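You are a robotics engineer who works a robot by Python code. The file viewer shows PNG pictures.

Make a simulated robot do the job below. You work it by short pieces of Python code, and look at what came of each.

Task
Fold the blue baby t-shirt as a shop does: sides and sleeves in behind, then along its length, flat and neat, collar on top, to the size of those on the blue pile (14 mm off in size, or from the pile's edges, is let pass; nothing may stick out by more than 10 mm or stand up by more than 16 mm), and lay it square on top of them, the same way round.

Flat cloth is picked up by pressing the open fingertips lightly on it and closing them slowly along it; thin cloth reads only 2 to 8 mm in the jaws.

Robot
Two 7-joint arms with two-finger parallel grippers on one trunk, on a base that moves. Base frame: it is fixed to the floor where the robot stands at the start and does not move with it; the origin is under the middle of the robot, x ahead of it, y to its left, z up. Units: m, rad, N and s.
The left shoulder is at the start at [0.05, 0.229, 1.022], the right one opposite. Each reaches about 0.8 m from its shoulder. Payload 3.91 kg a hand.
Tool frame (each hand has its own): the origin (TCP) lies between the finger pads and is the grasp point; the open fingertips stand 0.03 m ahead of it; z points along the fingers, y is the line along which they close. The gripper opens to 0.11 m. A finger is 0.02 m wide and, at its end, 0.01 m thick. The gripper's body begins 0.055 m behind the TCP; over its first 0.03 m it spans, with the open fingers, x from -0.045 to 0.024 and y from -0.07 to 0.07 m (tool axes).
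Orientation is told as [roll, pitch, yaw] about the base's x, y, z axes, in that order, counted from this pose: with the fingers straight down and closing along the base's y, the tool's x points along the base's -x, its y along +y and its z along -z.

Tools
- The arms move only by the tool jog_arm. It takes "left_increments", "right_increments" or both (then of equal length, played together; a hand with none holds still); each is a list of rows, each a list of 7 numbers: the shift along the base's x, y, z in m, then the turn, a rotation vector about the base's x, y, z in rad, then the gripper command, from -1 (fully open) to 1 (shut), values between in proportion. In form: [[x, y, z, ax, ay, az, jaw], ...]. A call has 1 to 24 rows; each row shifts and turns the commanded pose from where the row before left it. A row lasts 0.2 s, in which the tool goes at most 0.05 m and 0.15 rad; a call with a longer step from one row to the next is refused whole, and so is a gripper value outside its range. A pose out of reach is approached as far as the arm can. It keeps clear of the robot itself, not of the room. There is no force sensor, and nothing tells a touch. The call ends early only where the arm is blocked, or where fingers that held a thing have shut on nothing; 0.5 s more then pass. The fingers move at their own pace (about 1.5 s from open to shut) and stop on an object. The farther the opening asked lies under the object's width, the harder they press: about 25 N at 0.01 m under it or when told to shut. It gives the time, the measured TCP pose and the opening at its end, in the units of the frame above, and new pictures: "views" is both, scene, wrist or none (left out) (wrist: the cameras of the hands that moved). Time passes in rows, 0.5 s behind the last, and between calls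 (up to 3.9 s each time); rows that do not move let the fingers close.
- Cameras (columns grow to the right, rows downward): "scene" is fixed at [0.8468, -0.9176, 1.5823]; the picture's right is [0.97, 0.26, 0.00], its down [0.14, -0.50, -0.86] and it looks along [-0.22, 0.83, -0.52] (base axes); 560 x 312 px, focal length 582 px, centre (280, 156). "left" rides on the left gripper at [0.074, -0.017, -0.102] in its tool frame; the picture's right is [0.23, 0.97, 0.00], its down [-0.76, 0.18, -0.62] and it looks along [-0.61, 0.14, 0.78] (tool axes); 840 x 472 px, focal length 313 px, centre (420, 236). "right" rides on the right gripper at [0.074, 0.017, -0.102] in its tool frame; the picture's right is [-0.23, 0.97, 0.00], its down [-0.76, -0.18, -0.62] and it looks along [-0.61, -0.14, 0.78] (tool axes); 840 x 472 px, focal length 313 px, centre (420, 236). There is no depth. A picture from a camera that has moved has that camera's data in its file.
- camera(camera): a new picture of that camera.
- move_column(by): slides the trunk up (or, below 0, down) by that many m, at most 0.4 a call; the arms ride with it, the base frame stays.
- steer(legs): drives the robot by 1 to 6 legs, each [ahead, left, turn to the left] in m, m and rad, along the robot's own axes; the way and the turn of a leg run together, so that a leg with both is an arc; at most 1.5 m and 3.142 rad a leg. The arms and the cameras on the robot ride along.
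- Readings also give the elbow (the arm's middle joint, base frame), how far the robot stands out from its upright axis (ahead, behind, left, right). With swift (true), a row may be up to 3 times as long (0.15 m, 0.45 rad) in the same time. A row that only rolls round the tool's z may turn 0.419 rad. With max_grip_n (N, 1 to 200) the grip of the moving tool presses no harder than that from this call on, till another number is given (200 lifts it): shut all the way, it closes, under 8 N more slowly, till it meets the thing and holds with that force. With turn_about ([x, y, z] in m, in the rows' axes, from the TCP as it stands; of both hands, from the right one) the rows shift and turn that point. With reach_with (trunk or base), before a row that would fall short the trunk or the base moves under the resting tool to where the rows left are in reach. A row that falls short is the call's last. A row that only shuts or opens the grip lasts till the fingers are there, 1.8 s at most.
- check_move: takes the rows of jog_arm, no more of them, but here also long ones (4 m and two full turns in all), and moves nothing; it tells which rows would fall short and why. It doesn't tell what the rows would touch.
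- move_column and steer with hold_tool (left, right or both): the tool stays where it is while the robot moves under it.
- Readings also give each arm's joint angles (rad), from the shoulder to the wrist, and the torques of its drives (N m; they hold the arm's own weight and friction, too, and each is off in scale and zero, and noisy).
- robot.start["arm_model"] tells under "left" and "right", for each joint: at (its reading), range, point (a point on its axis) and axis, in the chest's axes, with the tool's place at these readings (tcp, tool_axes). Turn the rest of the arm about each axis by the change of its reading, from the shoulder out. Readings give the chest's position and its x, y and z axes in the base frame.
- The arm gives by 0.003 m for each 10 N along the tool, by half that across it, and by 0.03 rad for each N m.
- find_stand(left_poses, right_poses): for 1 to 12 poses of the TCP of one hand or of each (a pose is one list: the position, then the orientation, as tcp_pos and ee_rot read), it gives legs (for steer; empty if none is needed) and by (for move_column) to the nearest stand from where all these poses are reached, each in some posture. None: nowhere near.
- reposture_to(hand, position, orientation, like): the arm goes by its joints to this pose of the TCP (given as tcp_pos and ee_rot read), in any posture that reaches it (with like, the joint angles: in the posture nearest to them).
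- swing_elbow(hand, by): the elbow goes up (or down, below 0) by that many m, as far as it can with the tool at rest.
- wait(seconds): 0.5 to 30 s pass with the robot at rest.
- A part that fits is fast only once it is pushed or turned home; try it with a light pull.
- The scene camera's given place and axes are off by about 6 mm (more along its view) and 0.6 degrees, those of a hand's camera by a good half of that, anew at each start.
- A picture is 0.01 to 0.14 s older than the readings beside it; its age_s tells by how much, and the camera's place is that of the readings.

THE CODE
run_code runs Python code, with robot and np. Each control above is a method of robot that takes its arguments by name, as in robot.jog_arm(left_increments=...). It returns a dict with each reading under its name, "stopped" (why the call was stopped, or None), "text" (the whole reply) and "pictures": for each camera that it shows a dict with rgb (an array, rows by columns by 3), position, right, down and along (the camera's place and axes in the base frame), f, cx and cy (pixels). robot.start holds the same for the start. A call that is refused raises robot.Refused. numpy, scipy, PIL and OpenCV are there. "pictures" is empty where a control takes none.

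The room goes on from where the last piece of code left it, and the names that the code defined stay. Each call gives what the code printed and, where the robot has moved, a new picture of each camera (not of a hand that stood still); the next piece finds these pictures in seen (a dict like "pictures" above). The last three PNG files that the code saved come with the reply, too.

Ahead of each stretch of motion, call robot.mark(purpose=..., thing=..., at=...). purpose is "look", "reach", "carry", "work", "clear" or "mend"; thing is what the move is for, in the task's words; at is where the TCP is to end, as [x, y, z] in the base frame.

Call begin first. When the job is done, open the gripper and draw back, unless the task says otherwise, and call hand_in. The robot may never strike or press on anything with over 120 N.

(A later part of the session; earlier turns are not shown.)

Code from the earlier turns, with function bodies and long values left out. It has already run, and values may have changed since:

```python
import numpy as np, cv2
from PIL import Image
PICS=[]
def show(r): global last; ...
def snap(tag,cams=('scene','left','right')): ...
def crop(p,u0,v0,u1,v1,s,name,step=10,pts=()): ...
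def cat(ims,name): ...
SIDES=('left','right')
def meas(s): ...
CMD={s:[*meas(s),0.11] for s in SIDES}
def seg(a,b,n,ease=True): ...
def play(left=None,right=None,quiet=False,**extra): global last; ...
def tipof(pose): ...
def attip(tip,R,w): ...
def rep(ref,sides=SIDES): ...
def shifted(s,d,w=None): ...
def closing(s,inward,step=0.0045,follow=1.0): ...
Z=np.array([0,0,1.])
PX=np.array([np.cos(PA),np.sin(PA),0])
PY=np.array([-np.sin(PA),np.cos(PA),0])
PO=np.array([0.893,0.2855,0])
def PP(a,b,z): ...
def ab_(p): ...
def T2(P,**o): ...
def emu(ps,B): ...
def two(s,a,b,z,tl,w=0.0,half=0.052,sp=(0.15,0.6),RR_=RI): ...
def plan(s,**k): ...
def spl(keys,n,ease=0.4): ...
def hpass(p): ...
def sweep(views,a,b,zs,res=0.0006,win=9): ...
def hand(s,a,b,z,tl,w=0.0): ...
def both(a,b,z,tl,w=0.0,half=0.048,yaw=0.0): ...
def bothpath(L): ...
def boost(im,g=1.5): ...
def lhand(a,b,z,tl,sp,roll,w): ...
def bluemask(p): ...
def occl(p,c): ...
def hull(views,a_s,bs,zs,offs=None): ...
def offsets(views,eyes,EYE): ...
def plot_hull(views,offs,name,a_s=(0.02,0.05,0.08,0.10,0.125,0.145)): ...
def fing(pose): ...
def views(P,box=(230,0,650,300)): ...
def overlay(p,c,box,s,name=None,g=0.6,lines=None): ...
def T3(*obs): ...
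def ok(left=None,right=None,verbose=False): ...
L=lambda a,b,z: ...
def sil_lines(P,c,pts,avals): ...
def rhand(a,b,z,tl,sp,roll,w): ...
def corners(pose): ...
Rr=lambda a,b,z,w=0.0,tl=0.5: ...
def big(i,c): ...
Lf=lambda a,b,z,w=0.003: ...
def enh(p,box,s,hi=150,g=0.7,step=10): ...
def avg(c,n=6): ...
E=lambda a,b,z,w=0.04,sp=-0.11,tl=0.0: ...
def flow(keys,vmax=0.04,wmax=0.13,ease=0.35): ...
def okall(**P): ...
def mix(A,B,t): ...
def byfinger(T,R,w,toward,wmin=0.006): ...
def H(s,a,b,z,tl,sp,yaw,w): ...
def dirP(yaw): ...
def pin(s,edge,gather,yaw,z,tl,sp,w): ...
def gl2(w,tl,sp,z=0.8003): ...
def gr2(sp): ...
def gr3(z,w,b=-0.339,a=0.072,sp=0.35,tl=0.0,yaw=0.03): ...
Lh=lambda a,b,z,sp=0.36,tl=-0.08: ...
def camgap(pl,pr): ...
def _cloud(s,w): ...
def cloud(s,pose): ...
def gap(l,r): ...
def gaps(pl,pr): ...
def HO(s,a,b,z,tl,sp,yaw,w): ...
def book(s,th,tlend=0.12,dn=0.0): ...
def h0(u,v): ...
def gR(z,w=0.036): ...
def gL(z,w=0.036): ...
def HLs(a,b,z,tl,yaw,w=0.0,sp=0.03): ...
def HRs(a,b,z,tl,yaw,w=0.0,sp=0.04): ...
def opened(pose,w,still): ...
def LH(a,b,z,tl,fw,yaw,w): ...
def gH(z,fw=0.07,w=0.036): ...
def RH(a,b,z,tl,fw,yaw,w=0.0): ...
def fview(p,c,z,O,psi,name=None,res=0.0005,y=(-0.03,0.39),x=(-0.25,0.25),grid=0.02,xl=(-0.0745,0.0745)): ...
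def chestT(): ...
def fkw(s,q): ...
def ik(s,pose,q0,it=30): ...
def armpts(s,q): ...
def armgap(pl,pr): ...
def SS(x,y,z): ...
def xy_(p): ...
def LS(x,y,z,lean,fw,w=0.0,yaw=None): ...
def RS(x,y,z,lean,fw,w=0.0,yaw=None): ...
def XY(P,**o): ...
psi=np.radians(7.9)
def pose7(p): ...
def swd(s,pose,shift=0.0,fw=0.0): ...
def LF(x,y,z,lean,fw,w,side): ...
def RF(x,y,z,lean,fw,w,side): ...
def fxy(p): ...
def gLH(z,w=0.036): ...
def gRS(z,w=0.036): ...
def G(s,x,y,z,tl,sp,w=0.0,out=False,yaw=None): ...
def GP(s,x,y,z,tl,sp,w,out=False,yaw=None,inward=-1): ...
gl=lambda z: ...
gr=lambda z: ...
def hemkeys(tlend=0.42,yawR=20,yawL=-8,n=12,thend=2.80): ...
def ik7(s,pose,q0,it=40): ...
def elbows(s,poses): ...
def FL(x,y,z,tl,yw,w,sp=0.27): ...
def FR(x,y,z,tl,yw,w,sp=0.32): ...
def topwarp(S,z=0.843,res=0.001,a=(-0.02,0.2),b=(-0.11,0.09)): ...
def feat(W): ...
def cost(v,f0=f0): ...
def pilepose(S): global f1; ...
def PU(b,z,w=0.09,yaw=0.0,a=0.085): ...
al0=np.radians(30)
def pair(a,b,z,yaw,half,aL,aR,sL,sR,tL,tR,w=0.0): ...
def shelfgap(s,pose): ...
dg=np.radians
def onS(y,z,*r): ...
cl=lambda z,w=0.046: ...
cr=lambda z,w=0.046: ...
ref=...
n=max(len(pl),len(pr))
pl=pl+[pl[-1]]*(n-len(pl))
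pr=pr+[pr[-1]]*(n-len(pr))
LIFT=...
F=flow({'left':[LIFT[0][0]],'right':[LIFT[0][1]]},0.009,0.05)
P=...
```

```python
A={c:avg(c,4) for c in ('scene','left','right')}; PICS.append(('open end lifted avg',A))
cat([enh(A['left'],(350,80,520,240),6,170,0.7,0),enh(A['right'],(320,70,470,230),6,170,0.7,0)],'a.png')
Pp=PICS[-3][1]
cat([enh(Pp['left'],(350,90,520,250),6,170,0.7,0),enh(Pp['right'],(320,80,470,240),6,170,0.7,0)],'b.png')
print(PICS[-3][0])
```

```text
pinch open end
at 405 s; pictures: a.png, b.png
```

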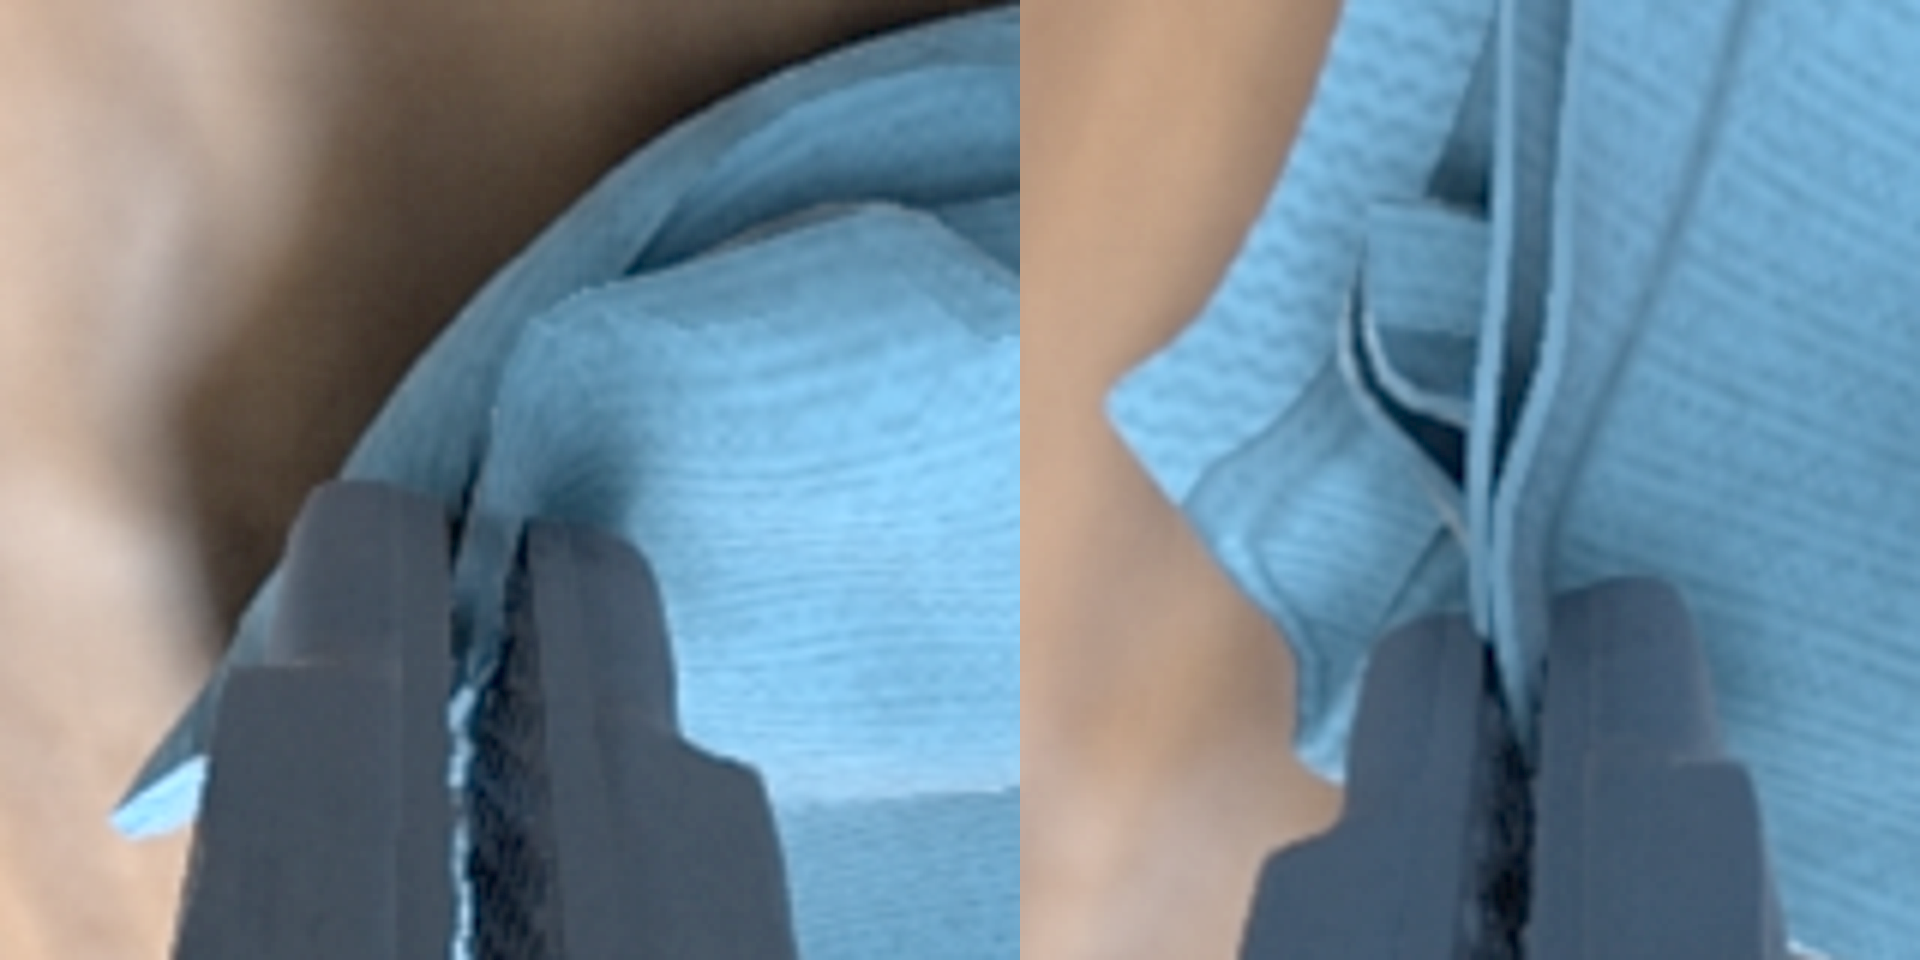

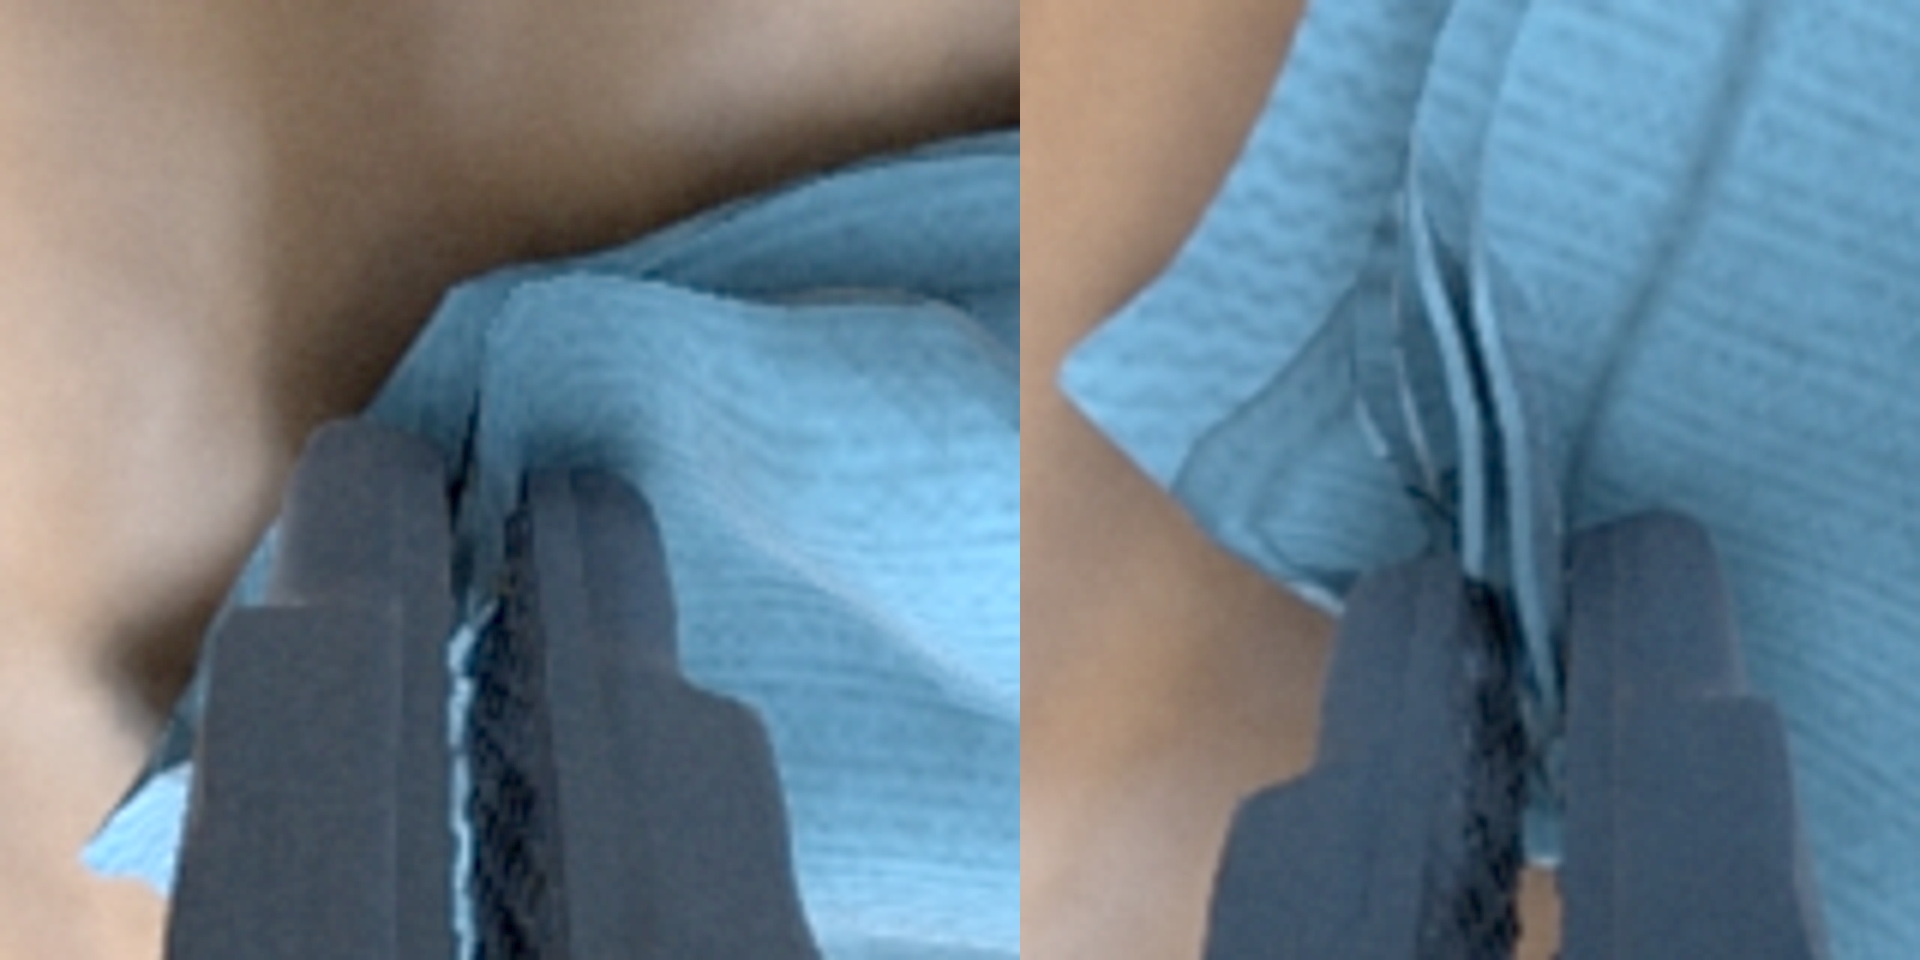

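```python
al1=dg(50)
def cr2(z,w=0.048,tl=None,sp=0.08,x=0.0485,y=0.290):
    tl=min(0.22,0.0045/(max(w,0.004)+0.01)) if tl is None else tl
    return GP('right',x,y,z,tl,sp,w,False,psi+al1,+1)
Lw=G('left',-0.060,0.299,0.811,0.09,0.42,0.0,True,psi-dg(24))
print(fxy(CMD['right']),fxy(cr2(0.8055)),fxy(cr2(0.8055,0.008)))
r_a=GP('right',0.0545,0.2925,0.826,0.08,0.27,0.0,False,psi+dg(30),+1)
r_b=GP('right',0.0535,0.292,0.827,0.04,0.2,0.03,False,psi+dg(37),+1)
r_c=cr2(0.826,0.048,0.05)
pr=[mix(CMD['right'],r_a,0.5),r_a,mix(r_a,r_b,0.33),mix(r_a,r_b,0.66),r_b,mix(r_b,r_c,0.33),mix(r_b,r_c,0.66),r_c,r_c]
pl=[mix(CMD['left'],Lw,t) for t in (0.2,0.4,0.55,0.7,0.85,1,1,1,1)]
print(gaps(pl,pr),[gap(Lw,cr2(0.805,w)) for w in (0.048,0.02,0.006)],armgap(pl[-1:],[cr2(0.805,0.006)])[0],elbows('left',[Lw]))
print(ok(left=pl+[Lw,Lw],right=pr+[cr2(0.803),cr2(0.803,0.006)]))
```

```text
[array([0.0618, 0.3042, 0.8344]), array([0.0552, 0.2918, 0.8356])] [array([0.0928, 0.3272, 0.801 ]), array([0.0485, 0.29  , 0.8055])] [array([0.062 , 0.3013, 0.8016]), array([0.0485, 0.29  , 0.8055])]
[0.045 0.044 0.044 0.045 0.047 0.048 0.048 0.048 0.048] [0.05148582944155864, 0.044518665867299426, 0.043627412983992656] [0.171] [[-0.22   0.083  0.965  2.698  2.142]]
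True
at 405 s; pictures: scene
```

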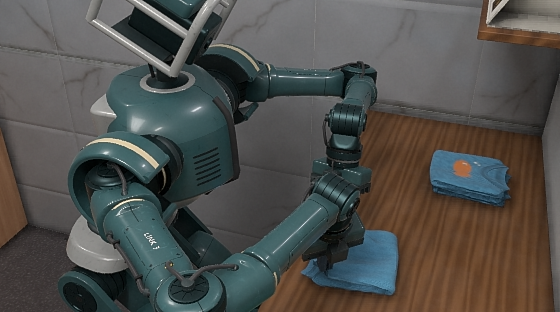

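```python
robot.mark(purpose='mend',thing='right shoulder corner of the folded blue baby t-shirt (it slipped out; grip anew)',at=[float(x) for x in cr2(0.805)[0]])
dn=seg(r_c,cr2(0.8085),4)
play(pl+[Lw]*4,pr+dn); ref=last; rep(ref)
P=snap('on right corner again')
cat([enh(P['right'],(290,60,530,270),4,170,0.7,0),crop(P['scene'],290,225,380,305,10,None,10)],'a.png')
```

```text
t 407.8 stopped None base [0.357, -0.0106, -0.061] chest [0.357, -0.0099, 1.0211] out [0.42, 0.3, 0.47, 0.48]
left [0.7107, 0.0057, 0.8383] [0.101, -0.412, -1.949] w 0.0042 elb [0.6801, 0.3771, 0.9641]
   q [1.326, 0.67, -1.34, 2.14, -1.606, 1.323, 2.709] tau [10.82, 0.09, 4.83, -0.32, -0.03, -0.15, 0.14]
right [0.7107, -0.1374, 0.8367] [0.077, 0.08, -0.602] w 0.0479 elb [0.6269, -0.4451, 1.038]
   q [1.644, 0.721, -1.637, 2.122, -1.485, 1.426, -1.201] tau [6.58, 0.2, 6.77, -0.13, 0.01, -0.05, 0.02]
left meas-cmd [-0.     -0.0027  0.    ] [ 0.005 -0.004  0.002]
right meas-cmd [0.0002 0.0008 0.0006] [-0.001  0.001  0.01 ]
left tip z cmd 0.8110 meas 0.8110 d [-0.     -0.0027  0.    ] Fz -0.0 [10.82, 0.09, 4.83, -0.32, -0.03, -0.15, 0.14] w 0.0042
right tip z cmd 0.8063 meas 0.8069 d [0.0002 0.0008 0.0006] Fz -0.0 [6.58, 0.2, 6.77, -0.13, 0.01, -0.05, 0.02] w 0.0479
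at 408 s; pictures: scene, right, left, a.png
```

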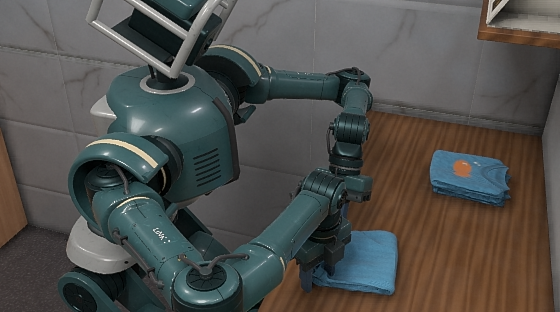

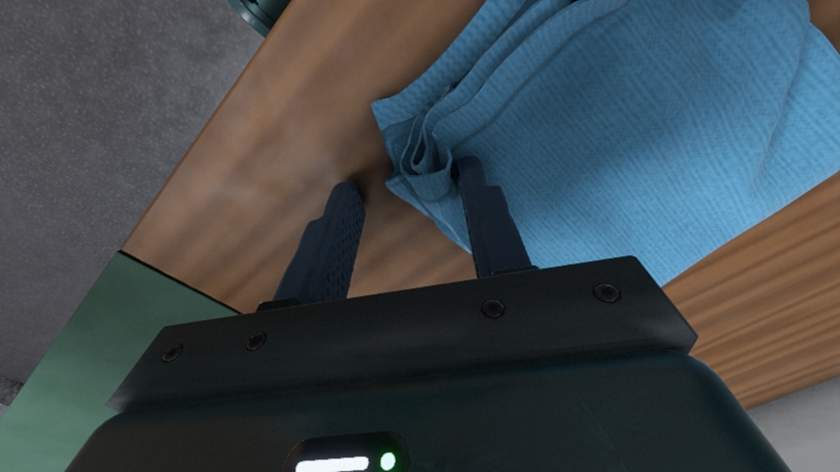

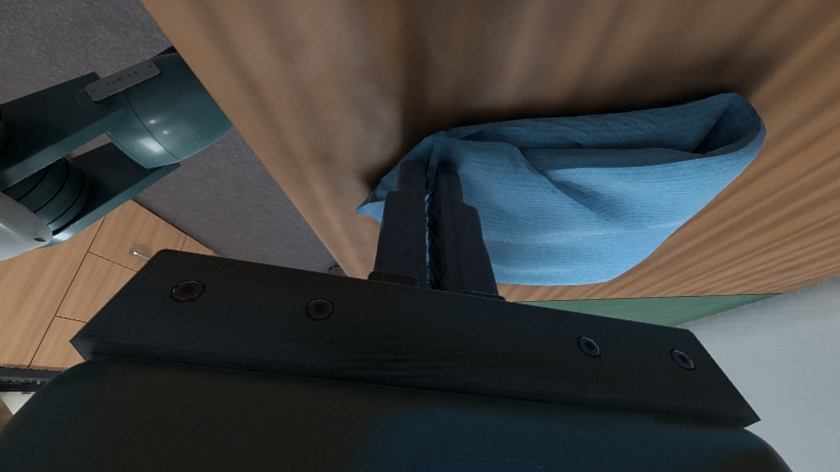

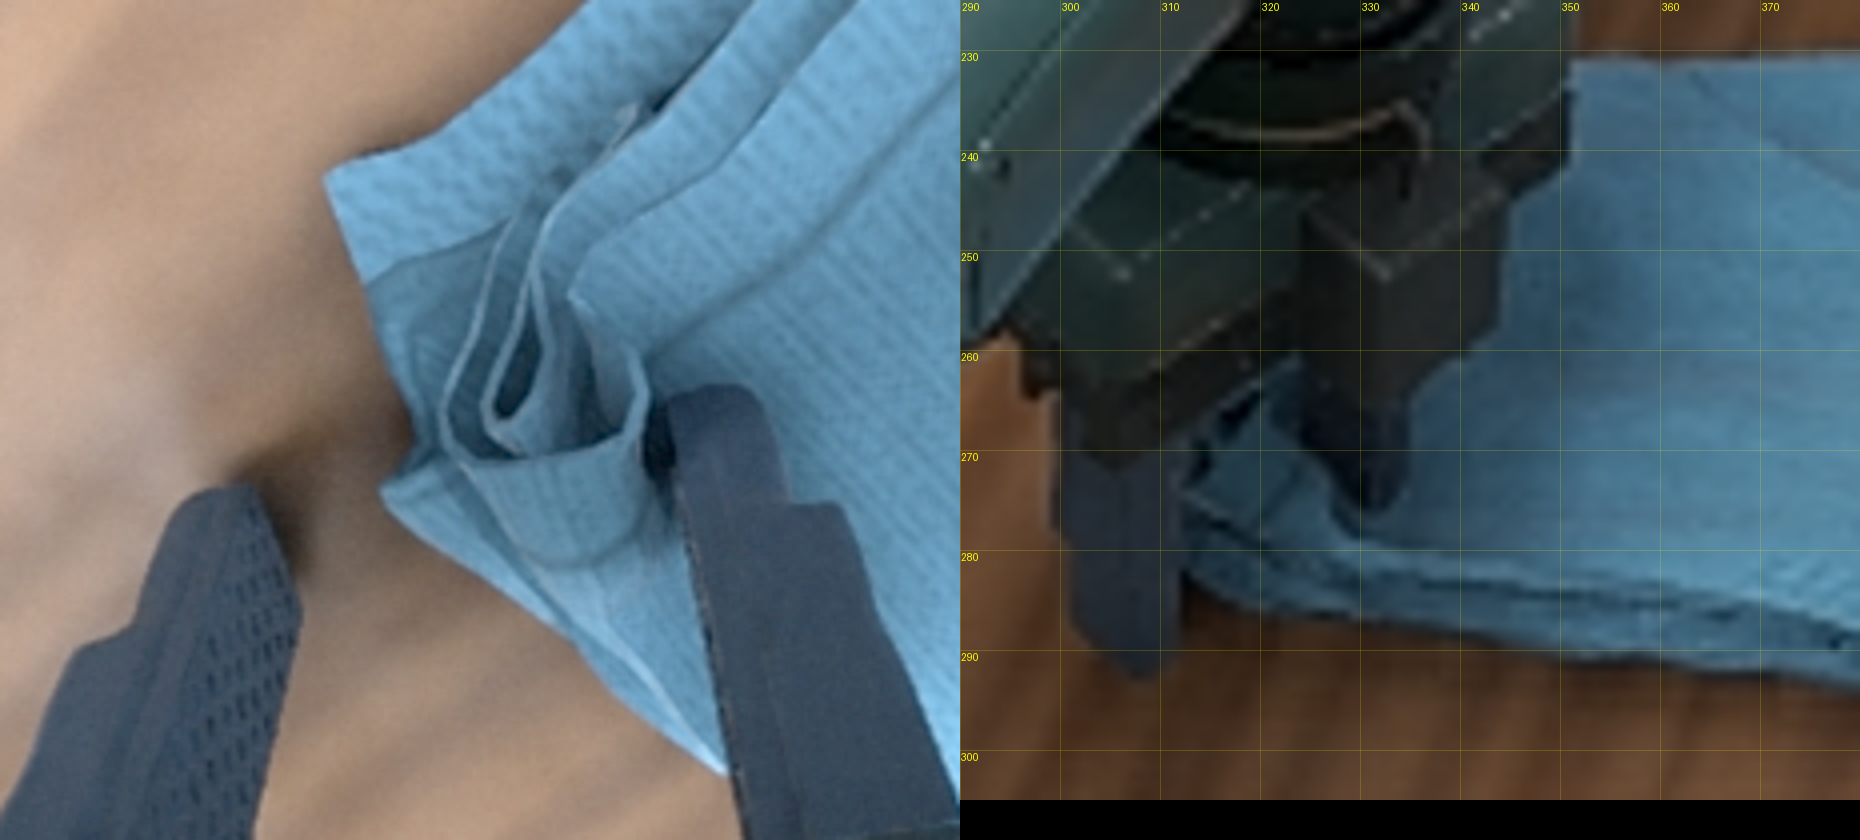

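```python
play(right=[cr2(0.8055),cr2(0.8035)],quiet=True); rep(ref,('right',))
print(fxy([*meas('right'),0.048]))
P=snap('pressed right corner',('right','scene'))
cat([enh(P['right'],(290,60,530,270),4,170,0.7,0),crop(P['scene'],290,225,380,305,10,None,10)],'a.png')
```

```text
right tip z cmd 0.8013 meas 0.8052 d [-0.0002  0.0006  0.0039] Fz 7.3 [5.11, -1.48, 4.16, -0.85, -0.06, -0.03, 0.02] w 0.0476
[array([0.0921, 0.3269, 0.8027]), array([0.0475, 0.2901, 0.8077])]
at 409 s; pictures: scene, a.png
```

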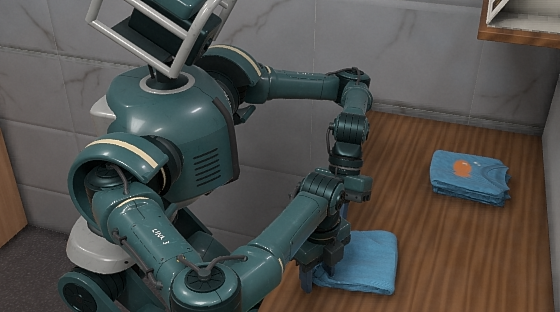

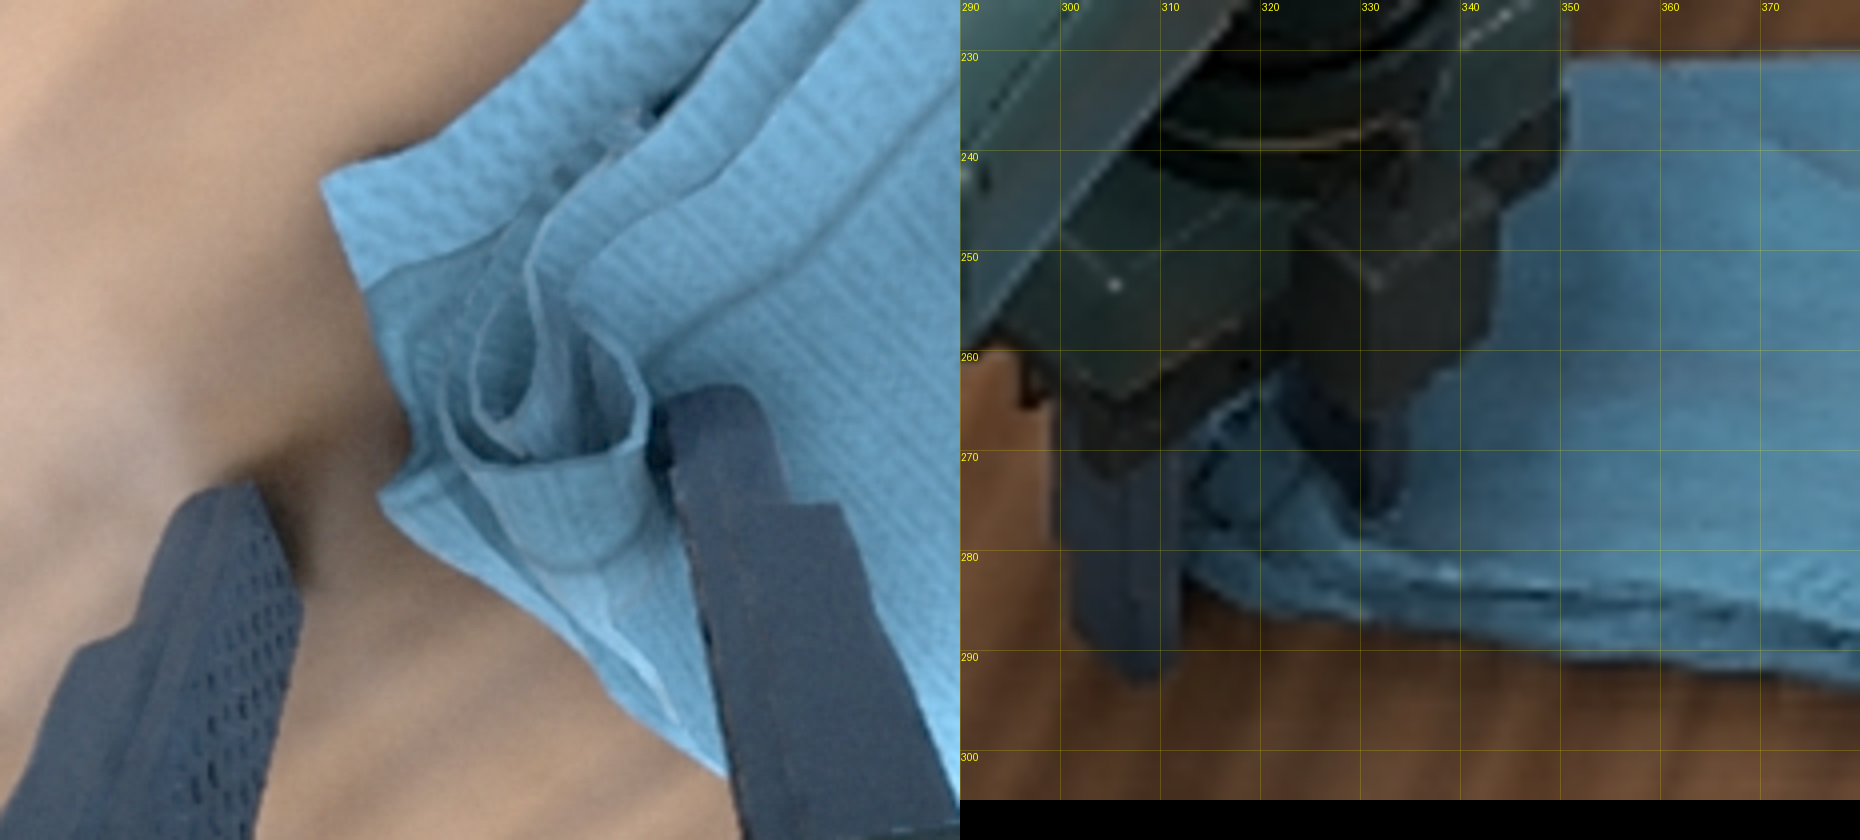

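```python
ws=list(np.arange(0.044,0.0035,-0.004))+[0.0,0.0,0.0]
pr=[]
for w in ws:
    p=cr2(0.8037,max(w,0.006),min(0.24,0.006/(max(w,0.006)+0.01))); p[2]=w; pr.append(p)
print(min(gap(CMD['left'],p) for p in pr))
if okall(right=pr):
    play(right=pr,quiet=True); rep(ref)
    P=snap('pinch right corner again')
    cat([enh(P['right'],(290,60,530,270),4,170,0.7,0),crop(P['scene'],290,225,380,305,10,None,10)],'a.png')
    print(xy_(tipof(meas('right'))))
```

```text
0.04559366660000528
left tip z cmd 0.8110 meas 0.8112 d [-0.0002 -0.0027  0.0002] Fz -0.7 [11.15, 0.27, 5.02, -0.36, 0.02, -0.15, 0.15] w 0.0042
right tip z cmd 0.8018 meas 0.8061 d [-0.0001  0.0001  0.0043] Fz 8.1 [5.22, -0.76, 3.52, -0.37, 0.01, 0.07, 0.05] w 0.008
[0.0542 0.295  0.8061]
at 416 s; pictures: scene, right, a.png
```

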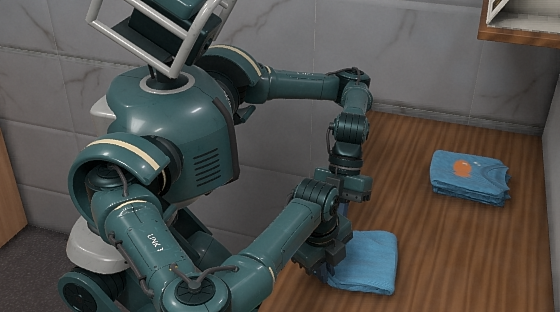

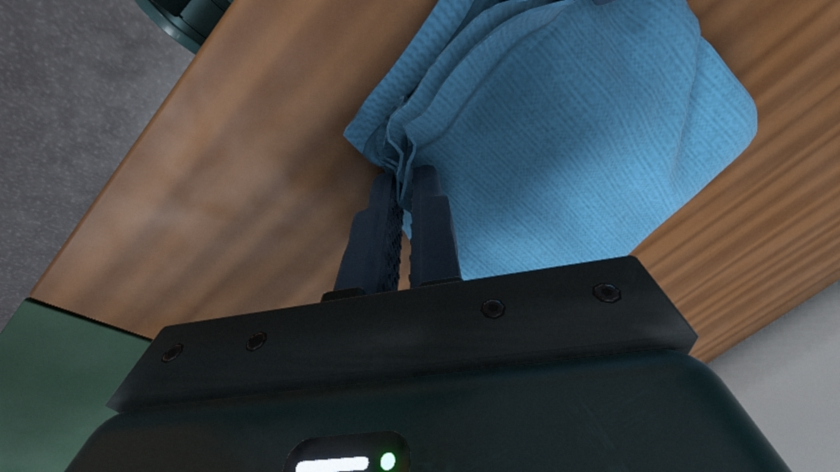

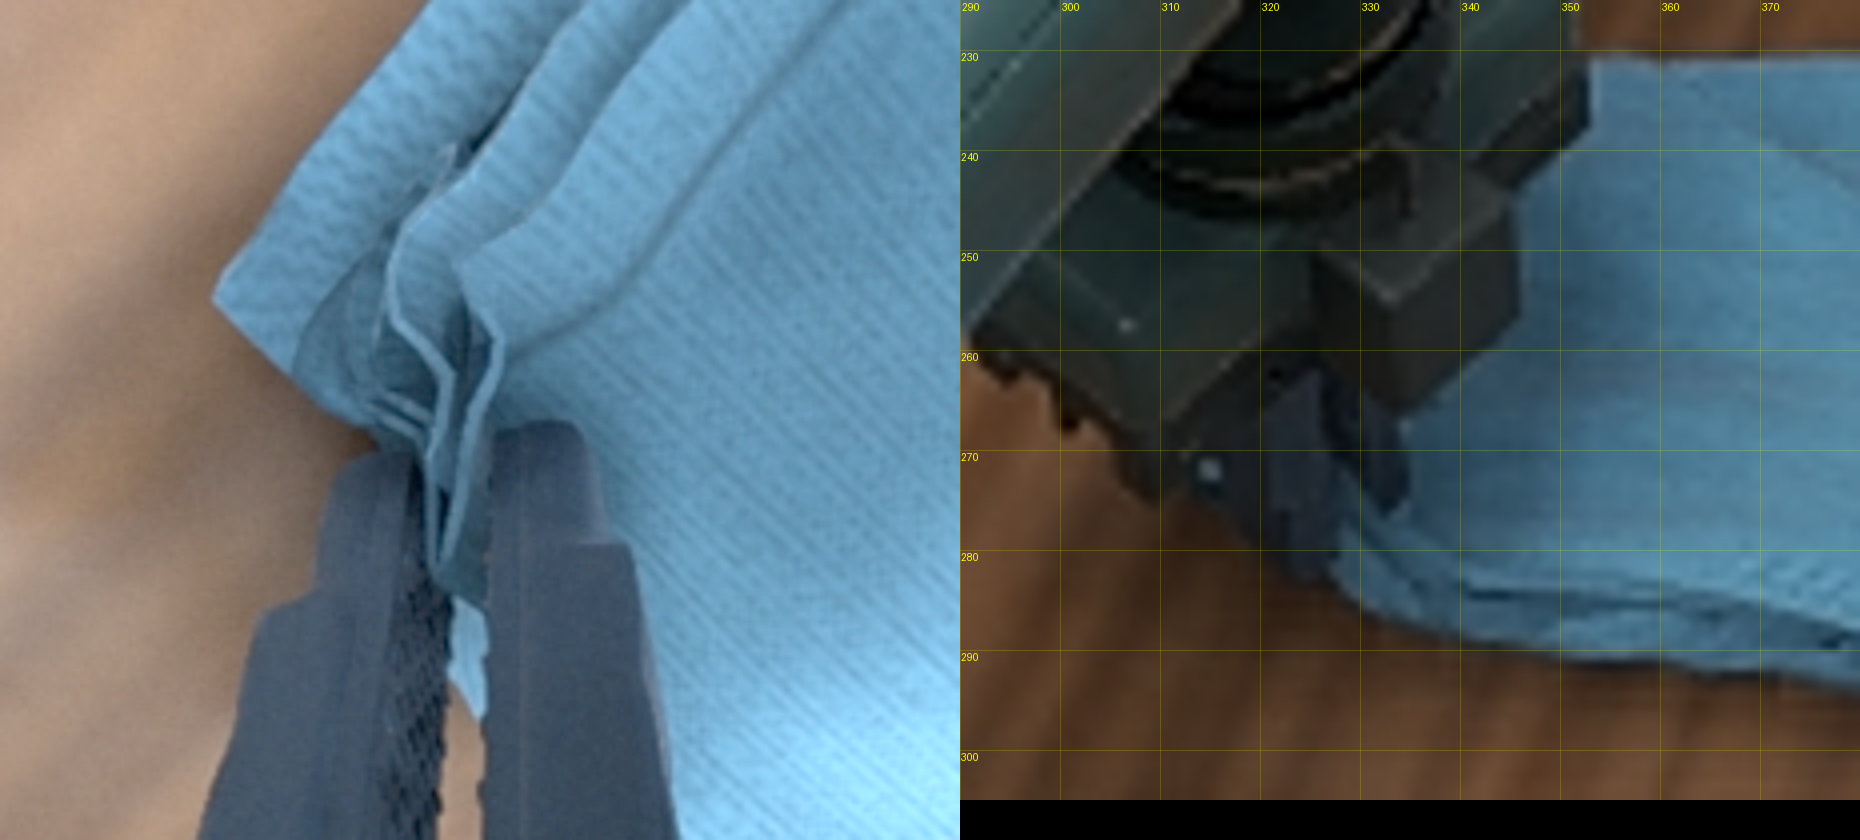

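```python
HALF=0.057
def pair(a,b,z,yaw,aL,aR,sL,sR,tL,tR,up,w=0.0,half=None):
    """tips about centre (a,b,z); up: direction (along the bundle's axis, vertical) in which the collar end points"""
    half=HALF if half is None else half
    n=dirP(yaw+np.pi/2); c=PP(a,b,z); u=dirP(yaw)*up[0]+Z*up[1]
    l=attip(c+n*half-Z*0.002+u*0.002,HO('left',0,0,0,tL,sL,yaw+dg(aL),w)[1],w)
    r=attip(c-n*half-u*0.002,H('right',0,0,0,tR,sR,yaw+dg(aR),w)[1],w)
    return l,r
def onS(y,z,*r): 
    c=ab_(SS(-0.003,y,0)); return pair(c[0],c[1],z,psi,*r)
K0=onS(0.295,0.838,-23,42,0.42,0.2,0.08,0.15,(-0.9,0.4))
F=flow({'left':[K0[0]],'right':[K0[1]]},0.008,0.045)
print(gaps(F['left'],F['right']))
robot.mark(purpose='carry',thing='folded blue baby t-shirt (onto the blue pile)',at=[float(x) for x in PP(0.11,-0.06,0.91)])
if okall(**F):
    play(**F,quiet=True); print(last['left_width'],last['right_width'])
    P=snap('open end lifted 2')
    cat([enh(P['right'],(290,60,530,270),4,170,0.7,0),crop(P['scene'],290,215,410,305,8,None,10)],'a.png')
```

```text
[0.045 0.044 0.043 0.042 0.042]
0.0042 0.007
at 418 s; pictures: scene, right, left, a.png
```

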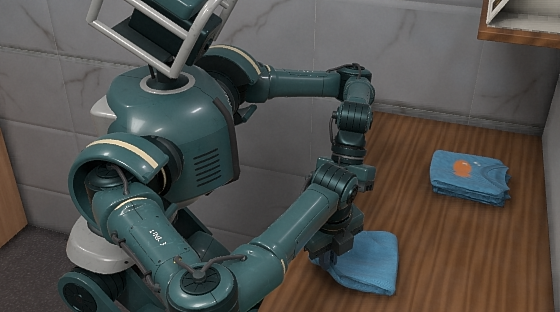

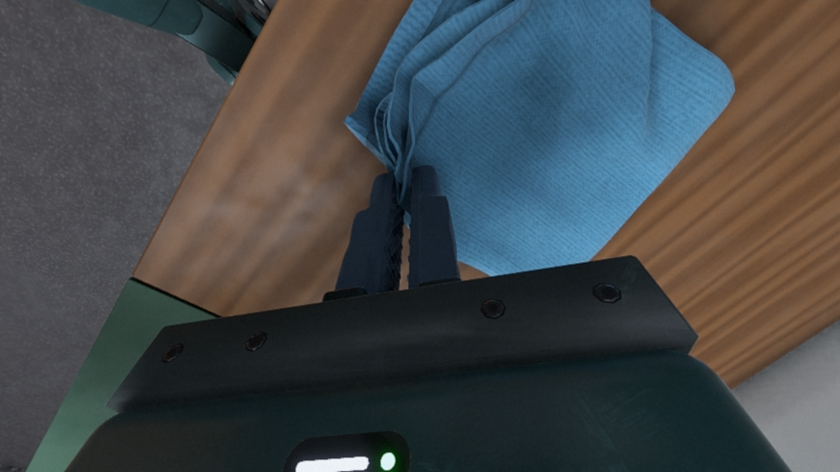

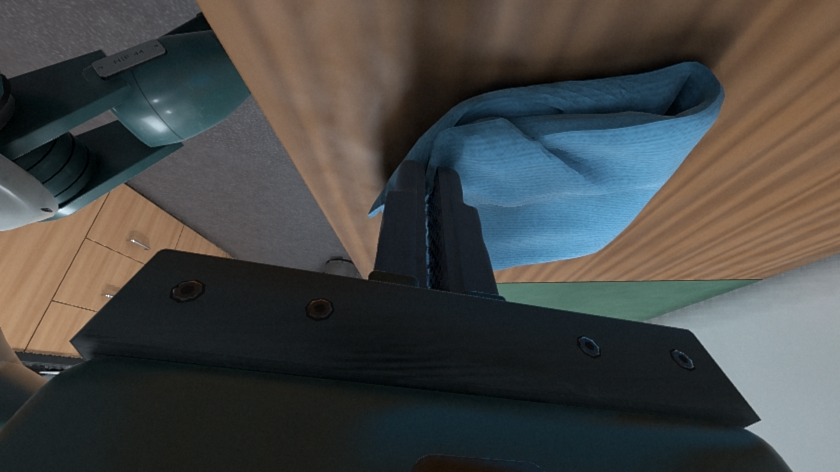

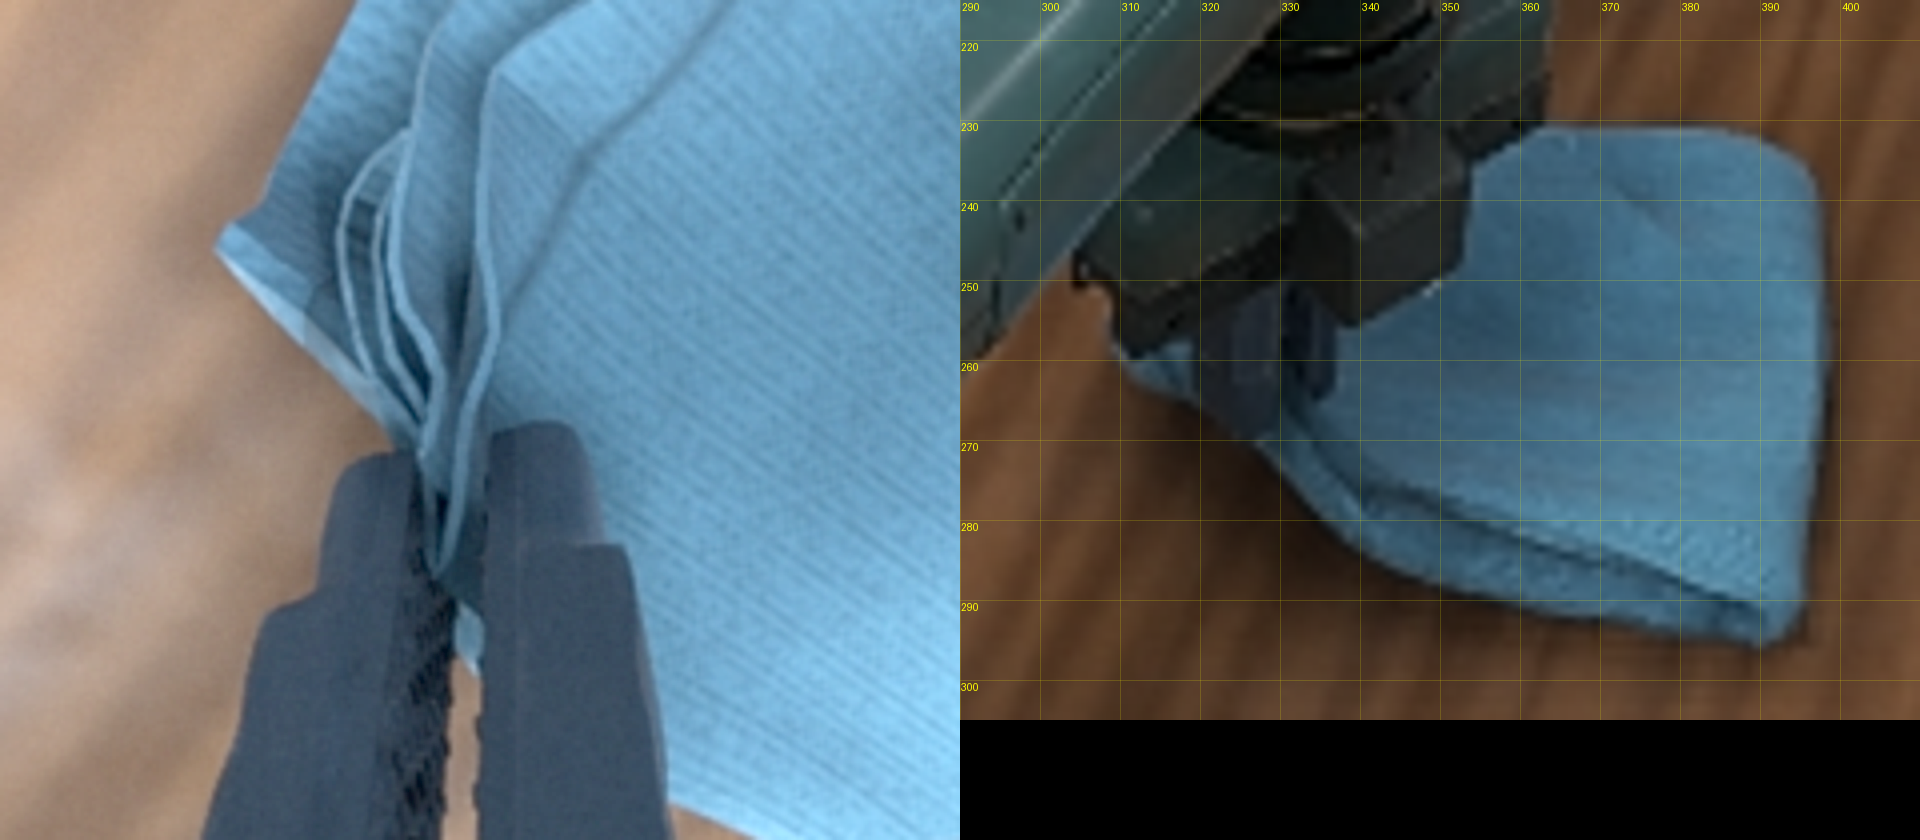

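```python
LIFT=[onS(0.275,0.878,-18,31,0.46,0.38,0.04,0.08,(-0.6,0.8)),onS(0.235,0.922,-10,18,0.5,0.56,0.02,0.03,(-0.3,0.95)),onS(0.195,0.962,-4,8,0.54,0.7,0.02,0.02,(0,1))]
F=flow({'left':[k[0] for k in LIFT],'right':[k[1] for k in LIFT]},0.016,0.06)
g=gaps(F['left'],F['right']);print(len(g),g.min(),elbows('left',[k[0] for k in LIFT]))
if g.min()>0.03 and okall(**F):
    play(**F)
    A={c:avg(c,3) for c in ('scene','left','right')}; PICS.append(('hanging by open end',A))
    crop(A['scene'],320,150,460,305,7,'a.png',10)
```

```text
13 0.045 [[-0.213  0.08   0.992  2.759  2.048]
 [-0.21   0.077  1.011  2.805  1.91 ]
 [-0.205  0.069  1.028  2.813  1.76 ]]
t 421.4 stopped None base [0.357, -0.0106, -0.061] chest [0.3573, -0.0102, 1.0234] out [0.56, 0.3, 0.47, 0.48]
left [0.8123, 0.0176, 0.9877] [0.028, -0.534, -1.576] w 0.0042 elb [0.6931, 0.3648, 1.03]
   q [1.567, 0.621, -1.152, 1.759, -1.335, 1.466, 2.812] tau [13.28, -0.07, 5.6, -1.26, 0.09, -0.27, 0.15]
right [0.8253, -0.1283, 0.9824] [0.033, 0.7, -1.325] w 0.007 elb [0.631, -0.44, 1.05]
   q [1.662, 0.696, -1.372, 1.531, -0.939, 1.415, -0.984] tau [9.87, -0.19, 9.77, -0.44, 0.33, -0.31, 0.07]
left meas-cmd [ 0.0003 -0.0022 -0.    ] [ 0.006 -0.004 -0.001]
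right meas-cmd [-0.0003 -0.0001 -0.0005] [ 0.001 -0.005  0.005]
at 422 s; pictures: scene, right, left, a.png
```

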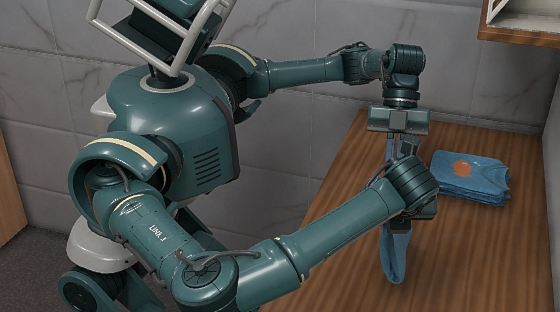

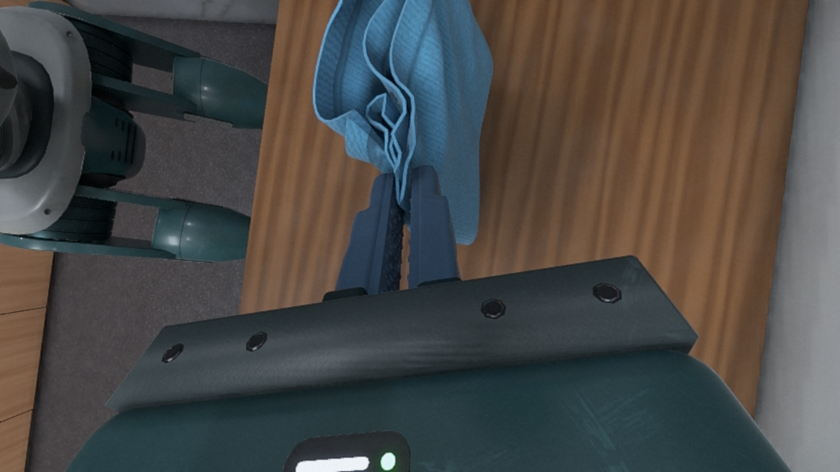

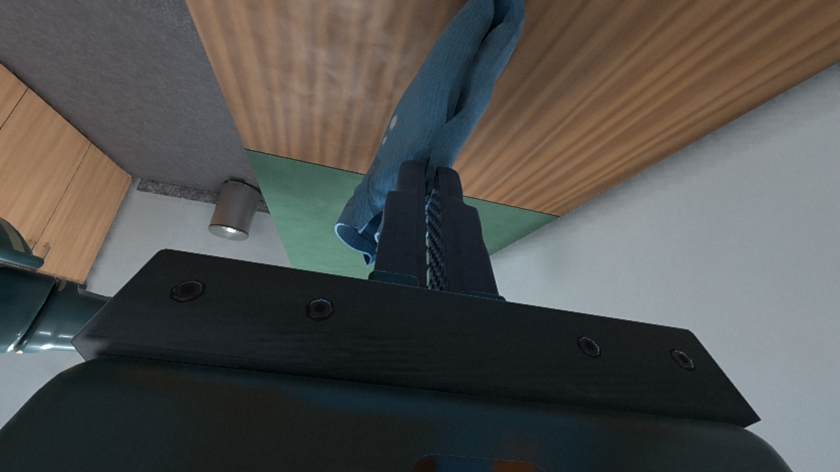

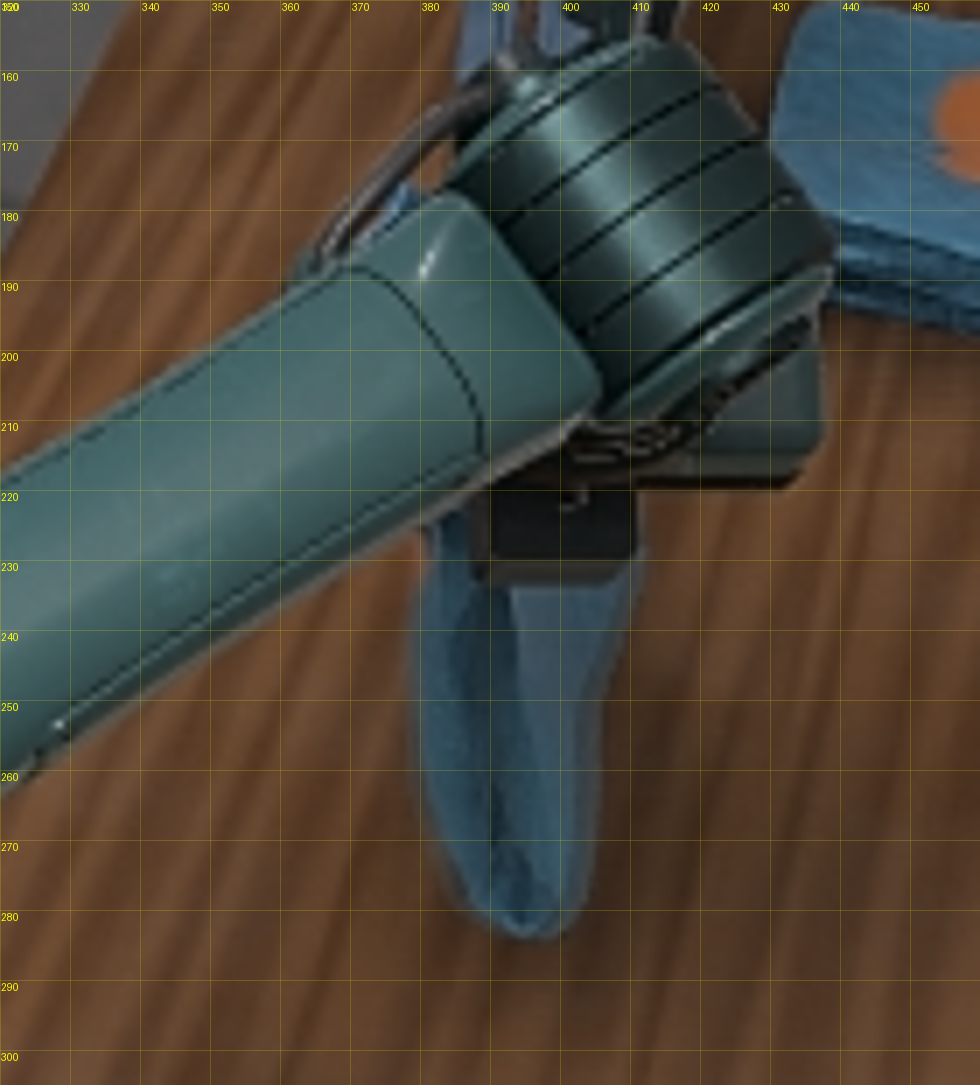

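```python
import inspect
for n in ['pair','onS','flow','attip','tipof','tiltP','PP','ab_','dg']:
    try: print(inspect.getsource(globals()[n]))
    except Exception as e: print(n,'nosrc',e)
print(PO,PX,PY)
d=snap('hang_ctx')
Image.fromarray(d['scene']['rgb']).resize((1120,624),Image.BICUBIC).save('s.png')
Image.fromarray(d['left']['rgb']).save('l.png');Image.fromarray(d['right']['rgb']).save('r.png')
show(last)
```

```text
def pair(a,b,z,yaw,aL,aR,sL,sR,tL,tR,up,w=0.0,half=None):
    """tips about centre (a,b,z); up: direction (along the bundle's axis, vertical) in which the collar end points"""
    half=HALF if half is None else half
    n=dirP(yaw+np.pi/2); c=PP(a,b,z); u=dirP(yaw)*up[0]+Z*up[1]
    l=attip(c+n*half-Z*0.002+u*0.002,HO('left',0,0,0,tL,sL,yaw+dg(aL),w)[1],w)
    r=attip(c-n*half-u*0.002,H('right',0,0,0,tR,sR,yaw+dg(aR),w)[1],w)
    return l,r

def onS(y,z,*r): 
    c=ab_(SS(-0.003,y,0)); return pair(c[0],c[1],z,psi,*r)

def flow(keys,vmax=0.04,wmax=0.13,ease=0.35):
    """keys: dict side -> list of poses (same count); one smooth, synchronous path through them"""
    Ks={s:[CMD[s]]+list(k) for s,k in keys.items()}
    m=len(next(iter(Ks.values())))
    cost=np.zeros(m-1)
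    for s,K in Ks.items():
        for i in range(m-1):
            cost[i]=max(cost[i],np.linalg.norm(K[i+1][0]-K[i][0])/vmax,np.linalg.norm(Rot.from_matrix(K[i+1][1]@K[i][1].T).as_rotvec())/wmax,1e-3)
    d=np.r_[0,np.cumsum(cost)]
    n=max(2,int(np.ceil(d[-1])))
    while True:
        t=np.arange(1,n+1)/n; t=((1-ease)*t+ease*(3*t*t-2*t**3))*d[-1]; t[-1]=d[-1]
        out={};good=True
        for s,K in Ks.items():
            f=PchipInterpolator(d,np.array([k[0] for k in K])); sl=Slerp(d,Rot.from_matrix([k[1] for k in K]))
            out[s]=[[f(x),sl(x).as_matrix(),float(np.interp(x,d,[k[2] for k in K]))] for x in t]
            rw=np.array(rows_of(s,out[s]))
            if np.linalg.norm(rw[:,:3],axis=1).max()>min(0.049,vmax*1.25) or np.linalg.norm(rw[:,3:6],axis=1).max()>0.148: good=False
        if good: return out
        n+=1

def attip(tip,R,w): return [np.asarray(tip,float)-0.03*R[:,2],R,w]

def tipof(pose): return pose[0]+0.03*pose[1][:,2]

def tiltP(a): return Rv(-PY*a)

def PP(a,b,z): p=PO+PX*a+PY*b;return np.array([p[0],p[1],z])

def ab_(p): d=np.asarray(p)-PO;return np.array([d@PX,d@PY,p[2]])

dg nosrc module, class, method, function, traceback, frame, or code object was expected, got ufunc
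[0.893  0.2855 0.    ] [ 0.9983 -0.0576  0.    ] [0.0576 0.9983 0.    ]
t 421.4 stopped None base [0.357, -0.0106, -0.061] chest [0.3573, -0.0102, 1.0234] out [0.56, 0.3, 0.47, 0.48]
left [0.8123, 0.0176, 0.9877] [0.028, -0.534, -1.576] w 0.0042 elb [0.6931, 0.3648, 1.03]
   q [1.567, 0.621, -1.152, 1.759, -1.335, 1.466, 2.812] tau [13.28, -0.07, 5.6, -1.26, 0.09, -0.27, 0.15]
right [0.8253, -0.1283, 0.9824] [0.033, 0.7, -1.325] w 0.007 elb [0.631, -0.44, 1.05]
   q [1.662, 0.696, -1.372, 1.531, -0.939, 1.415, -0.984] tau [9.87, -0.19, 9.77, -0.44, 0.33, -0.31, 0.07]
at 422 s; pictures: s.png, l.png, r.png
```

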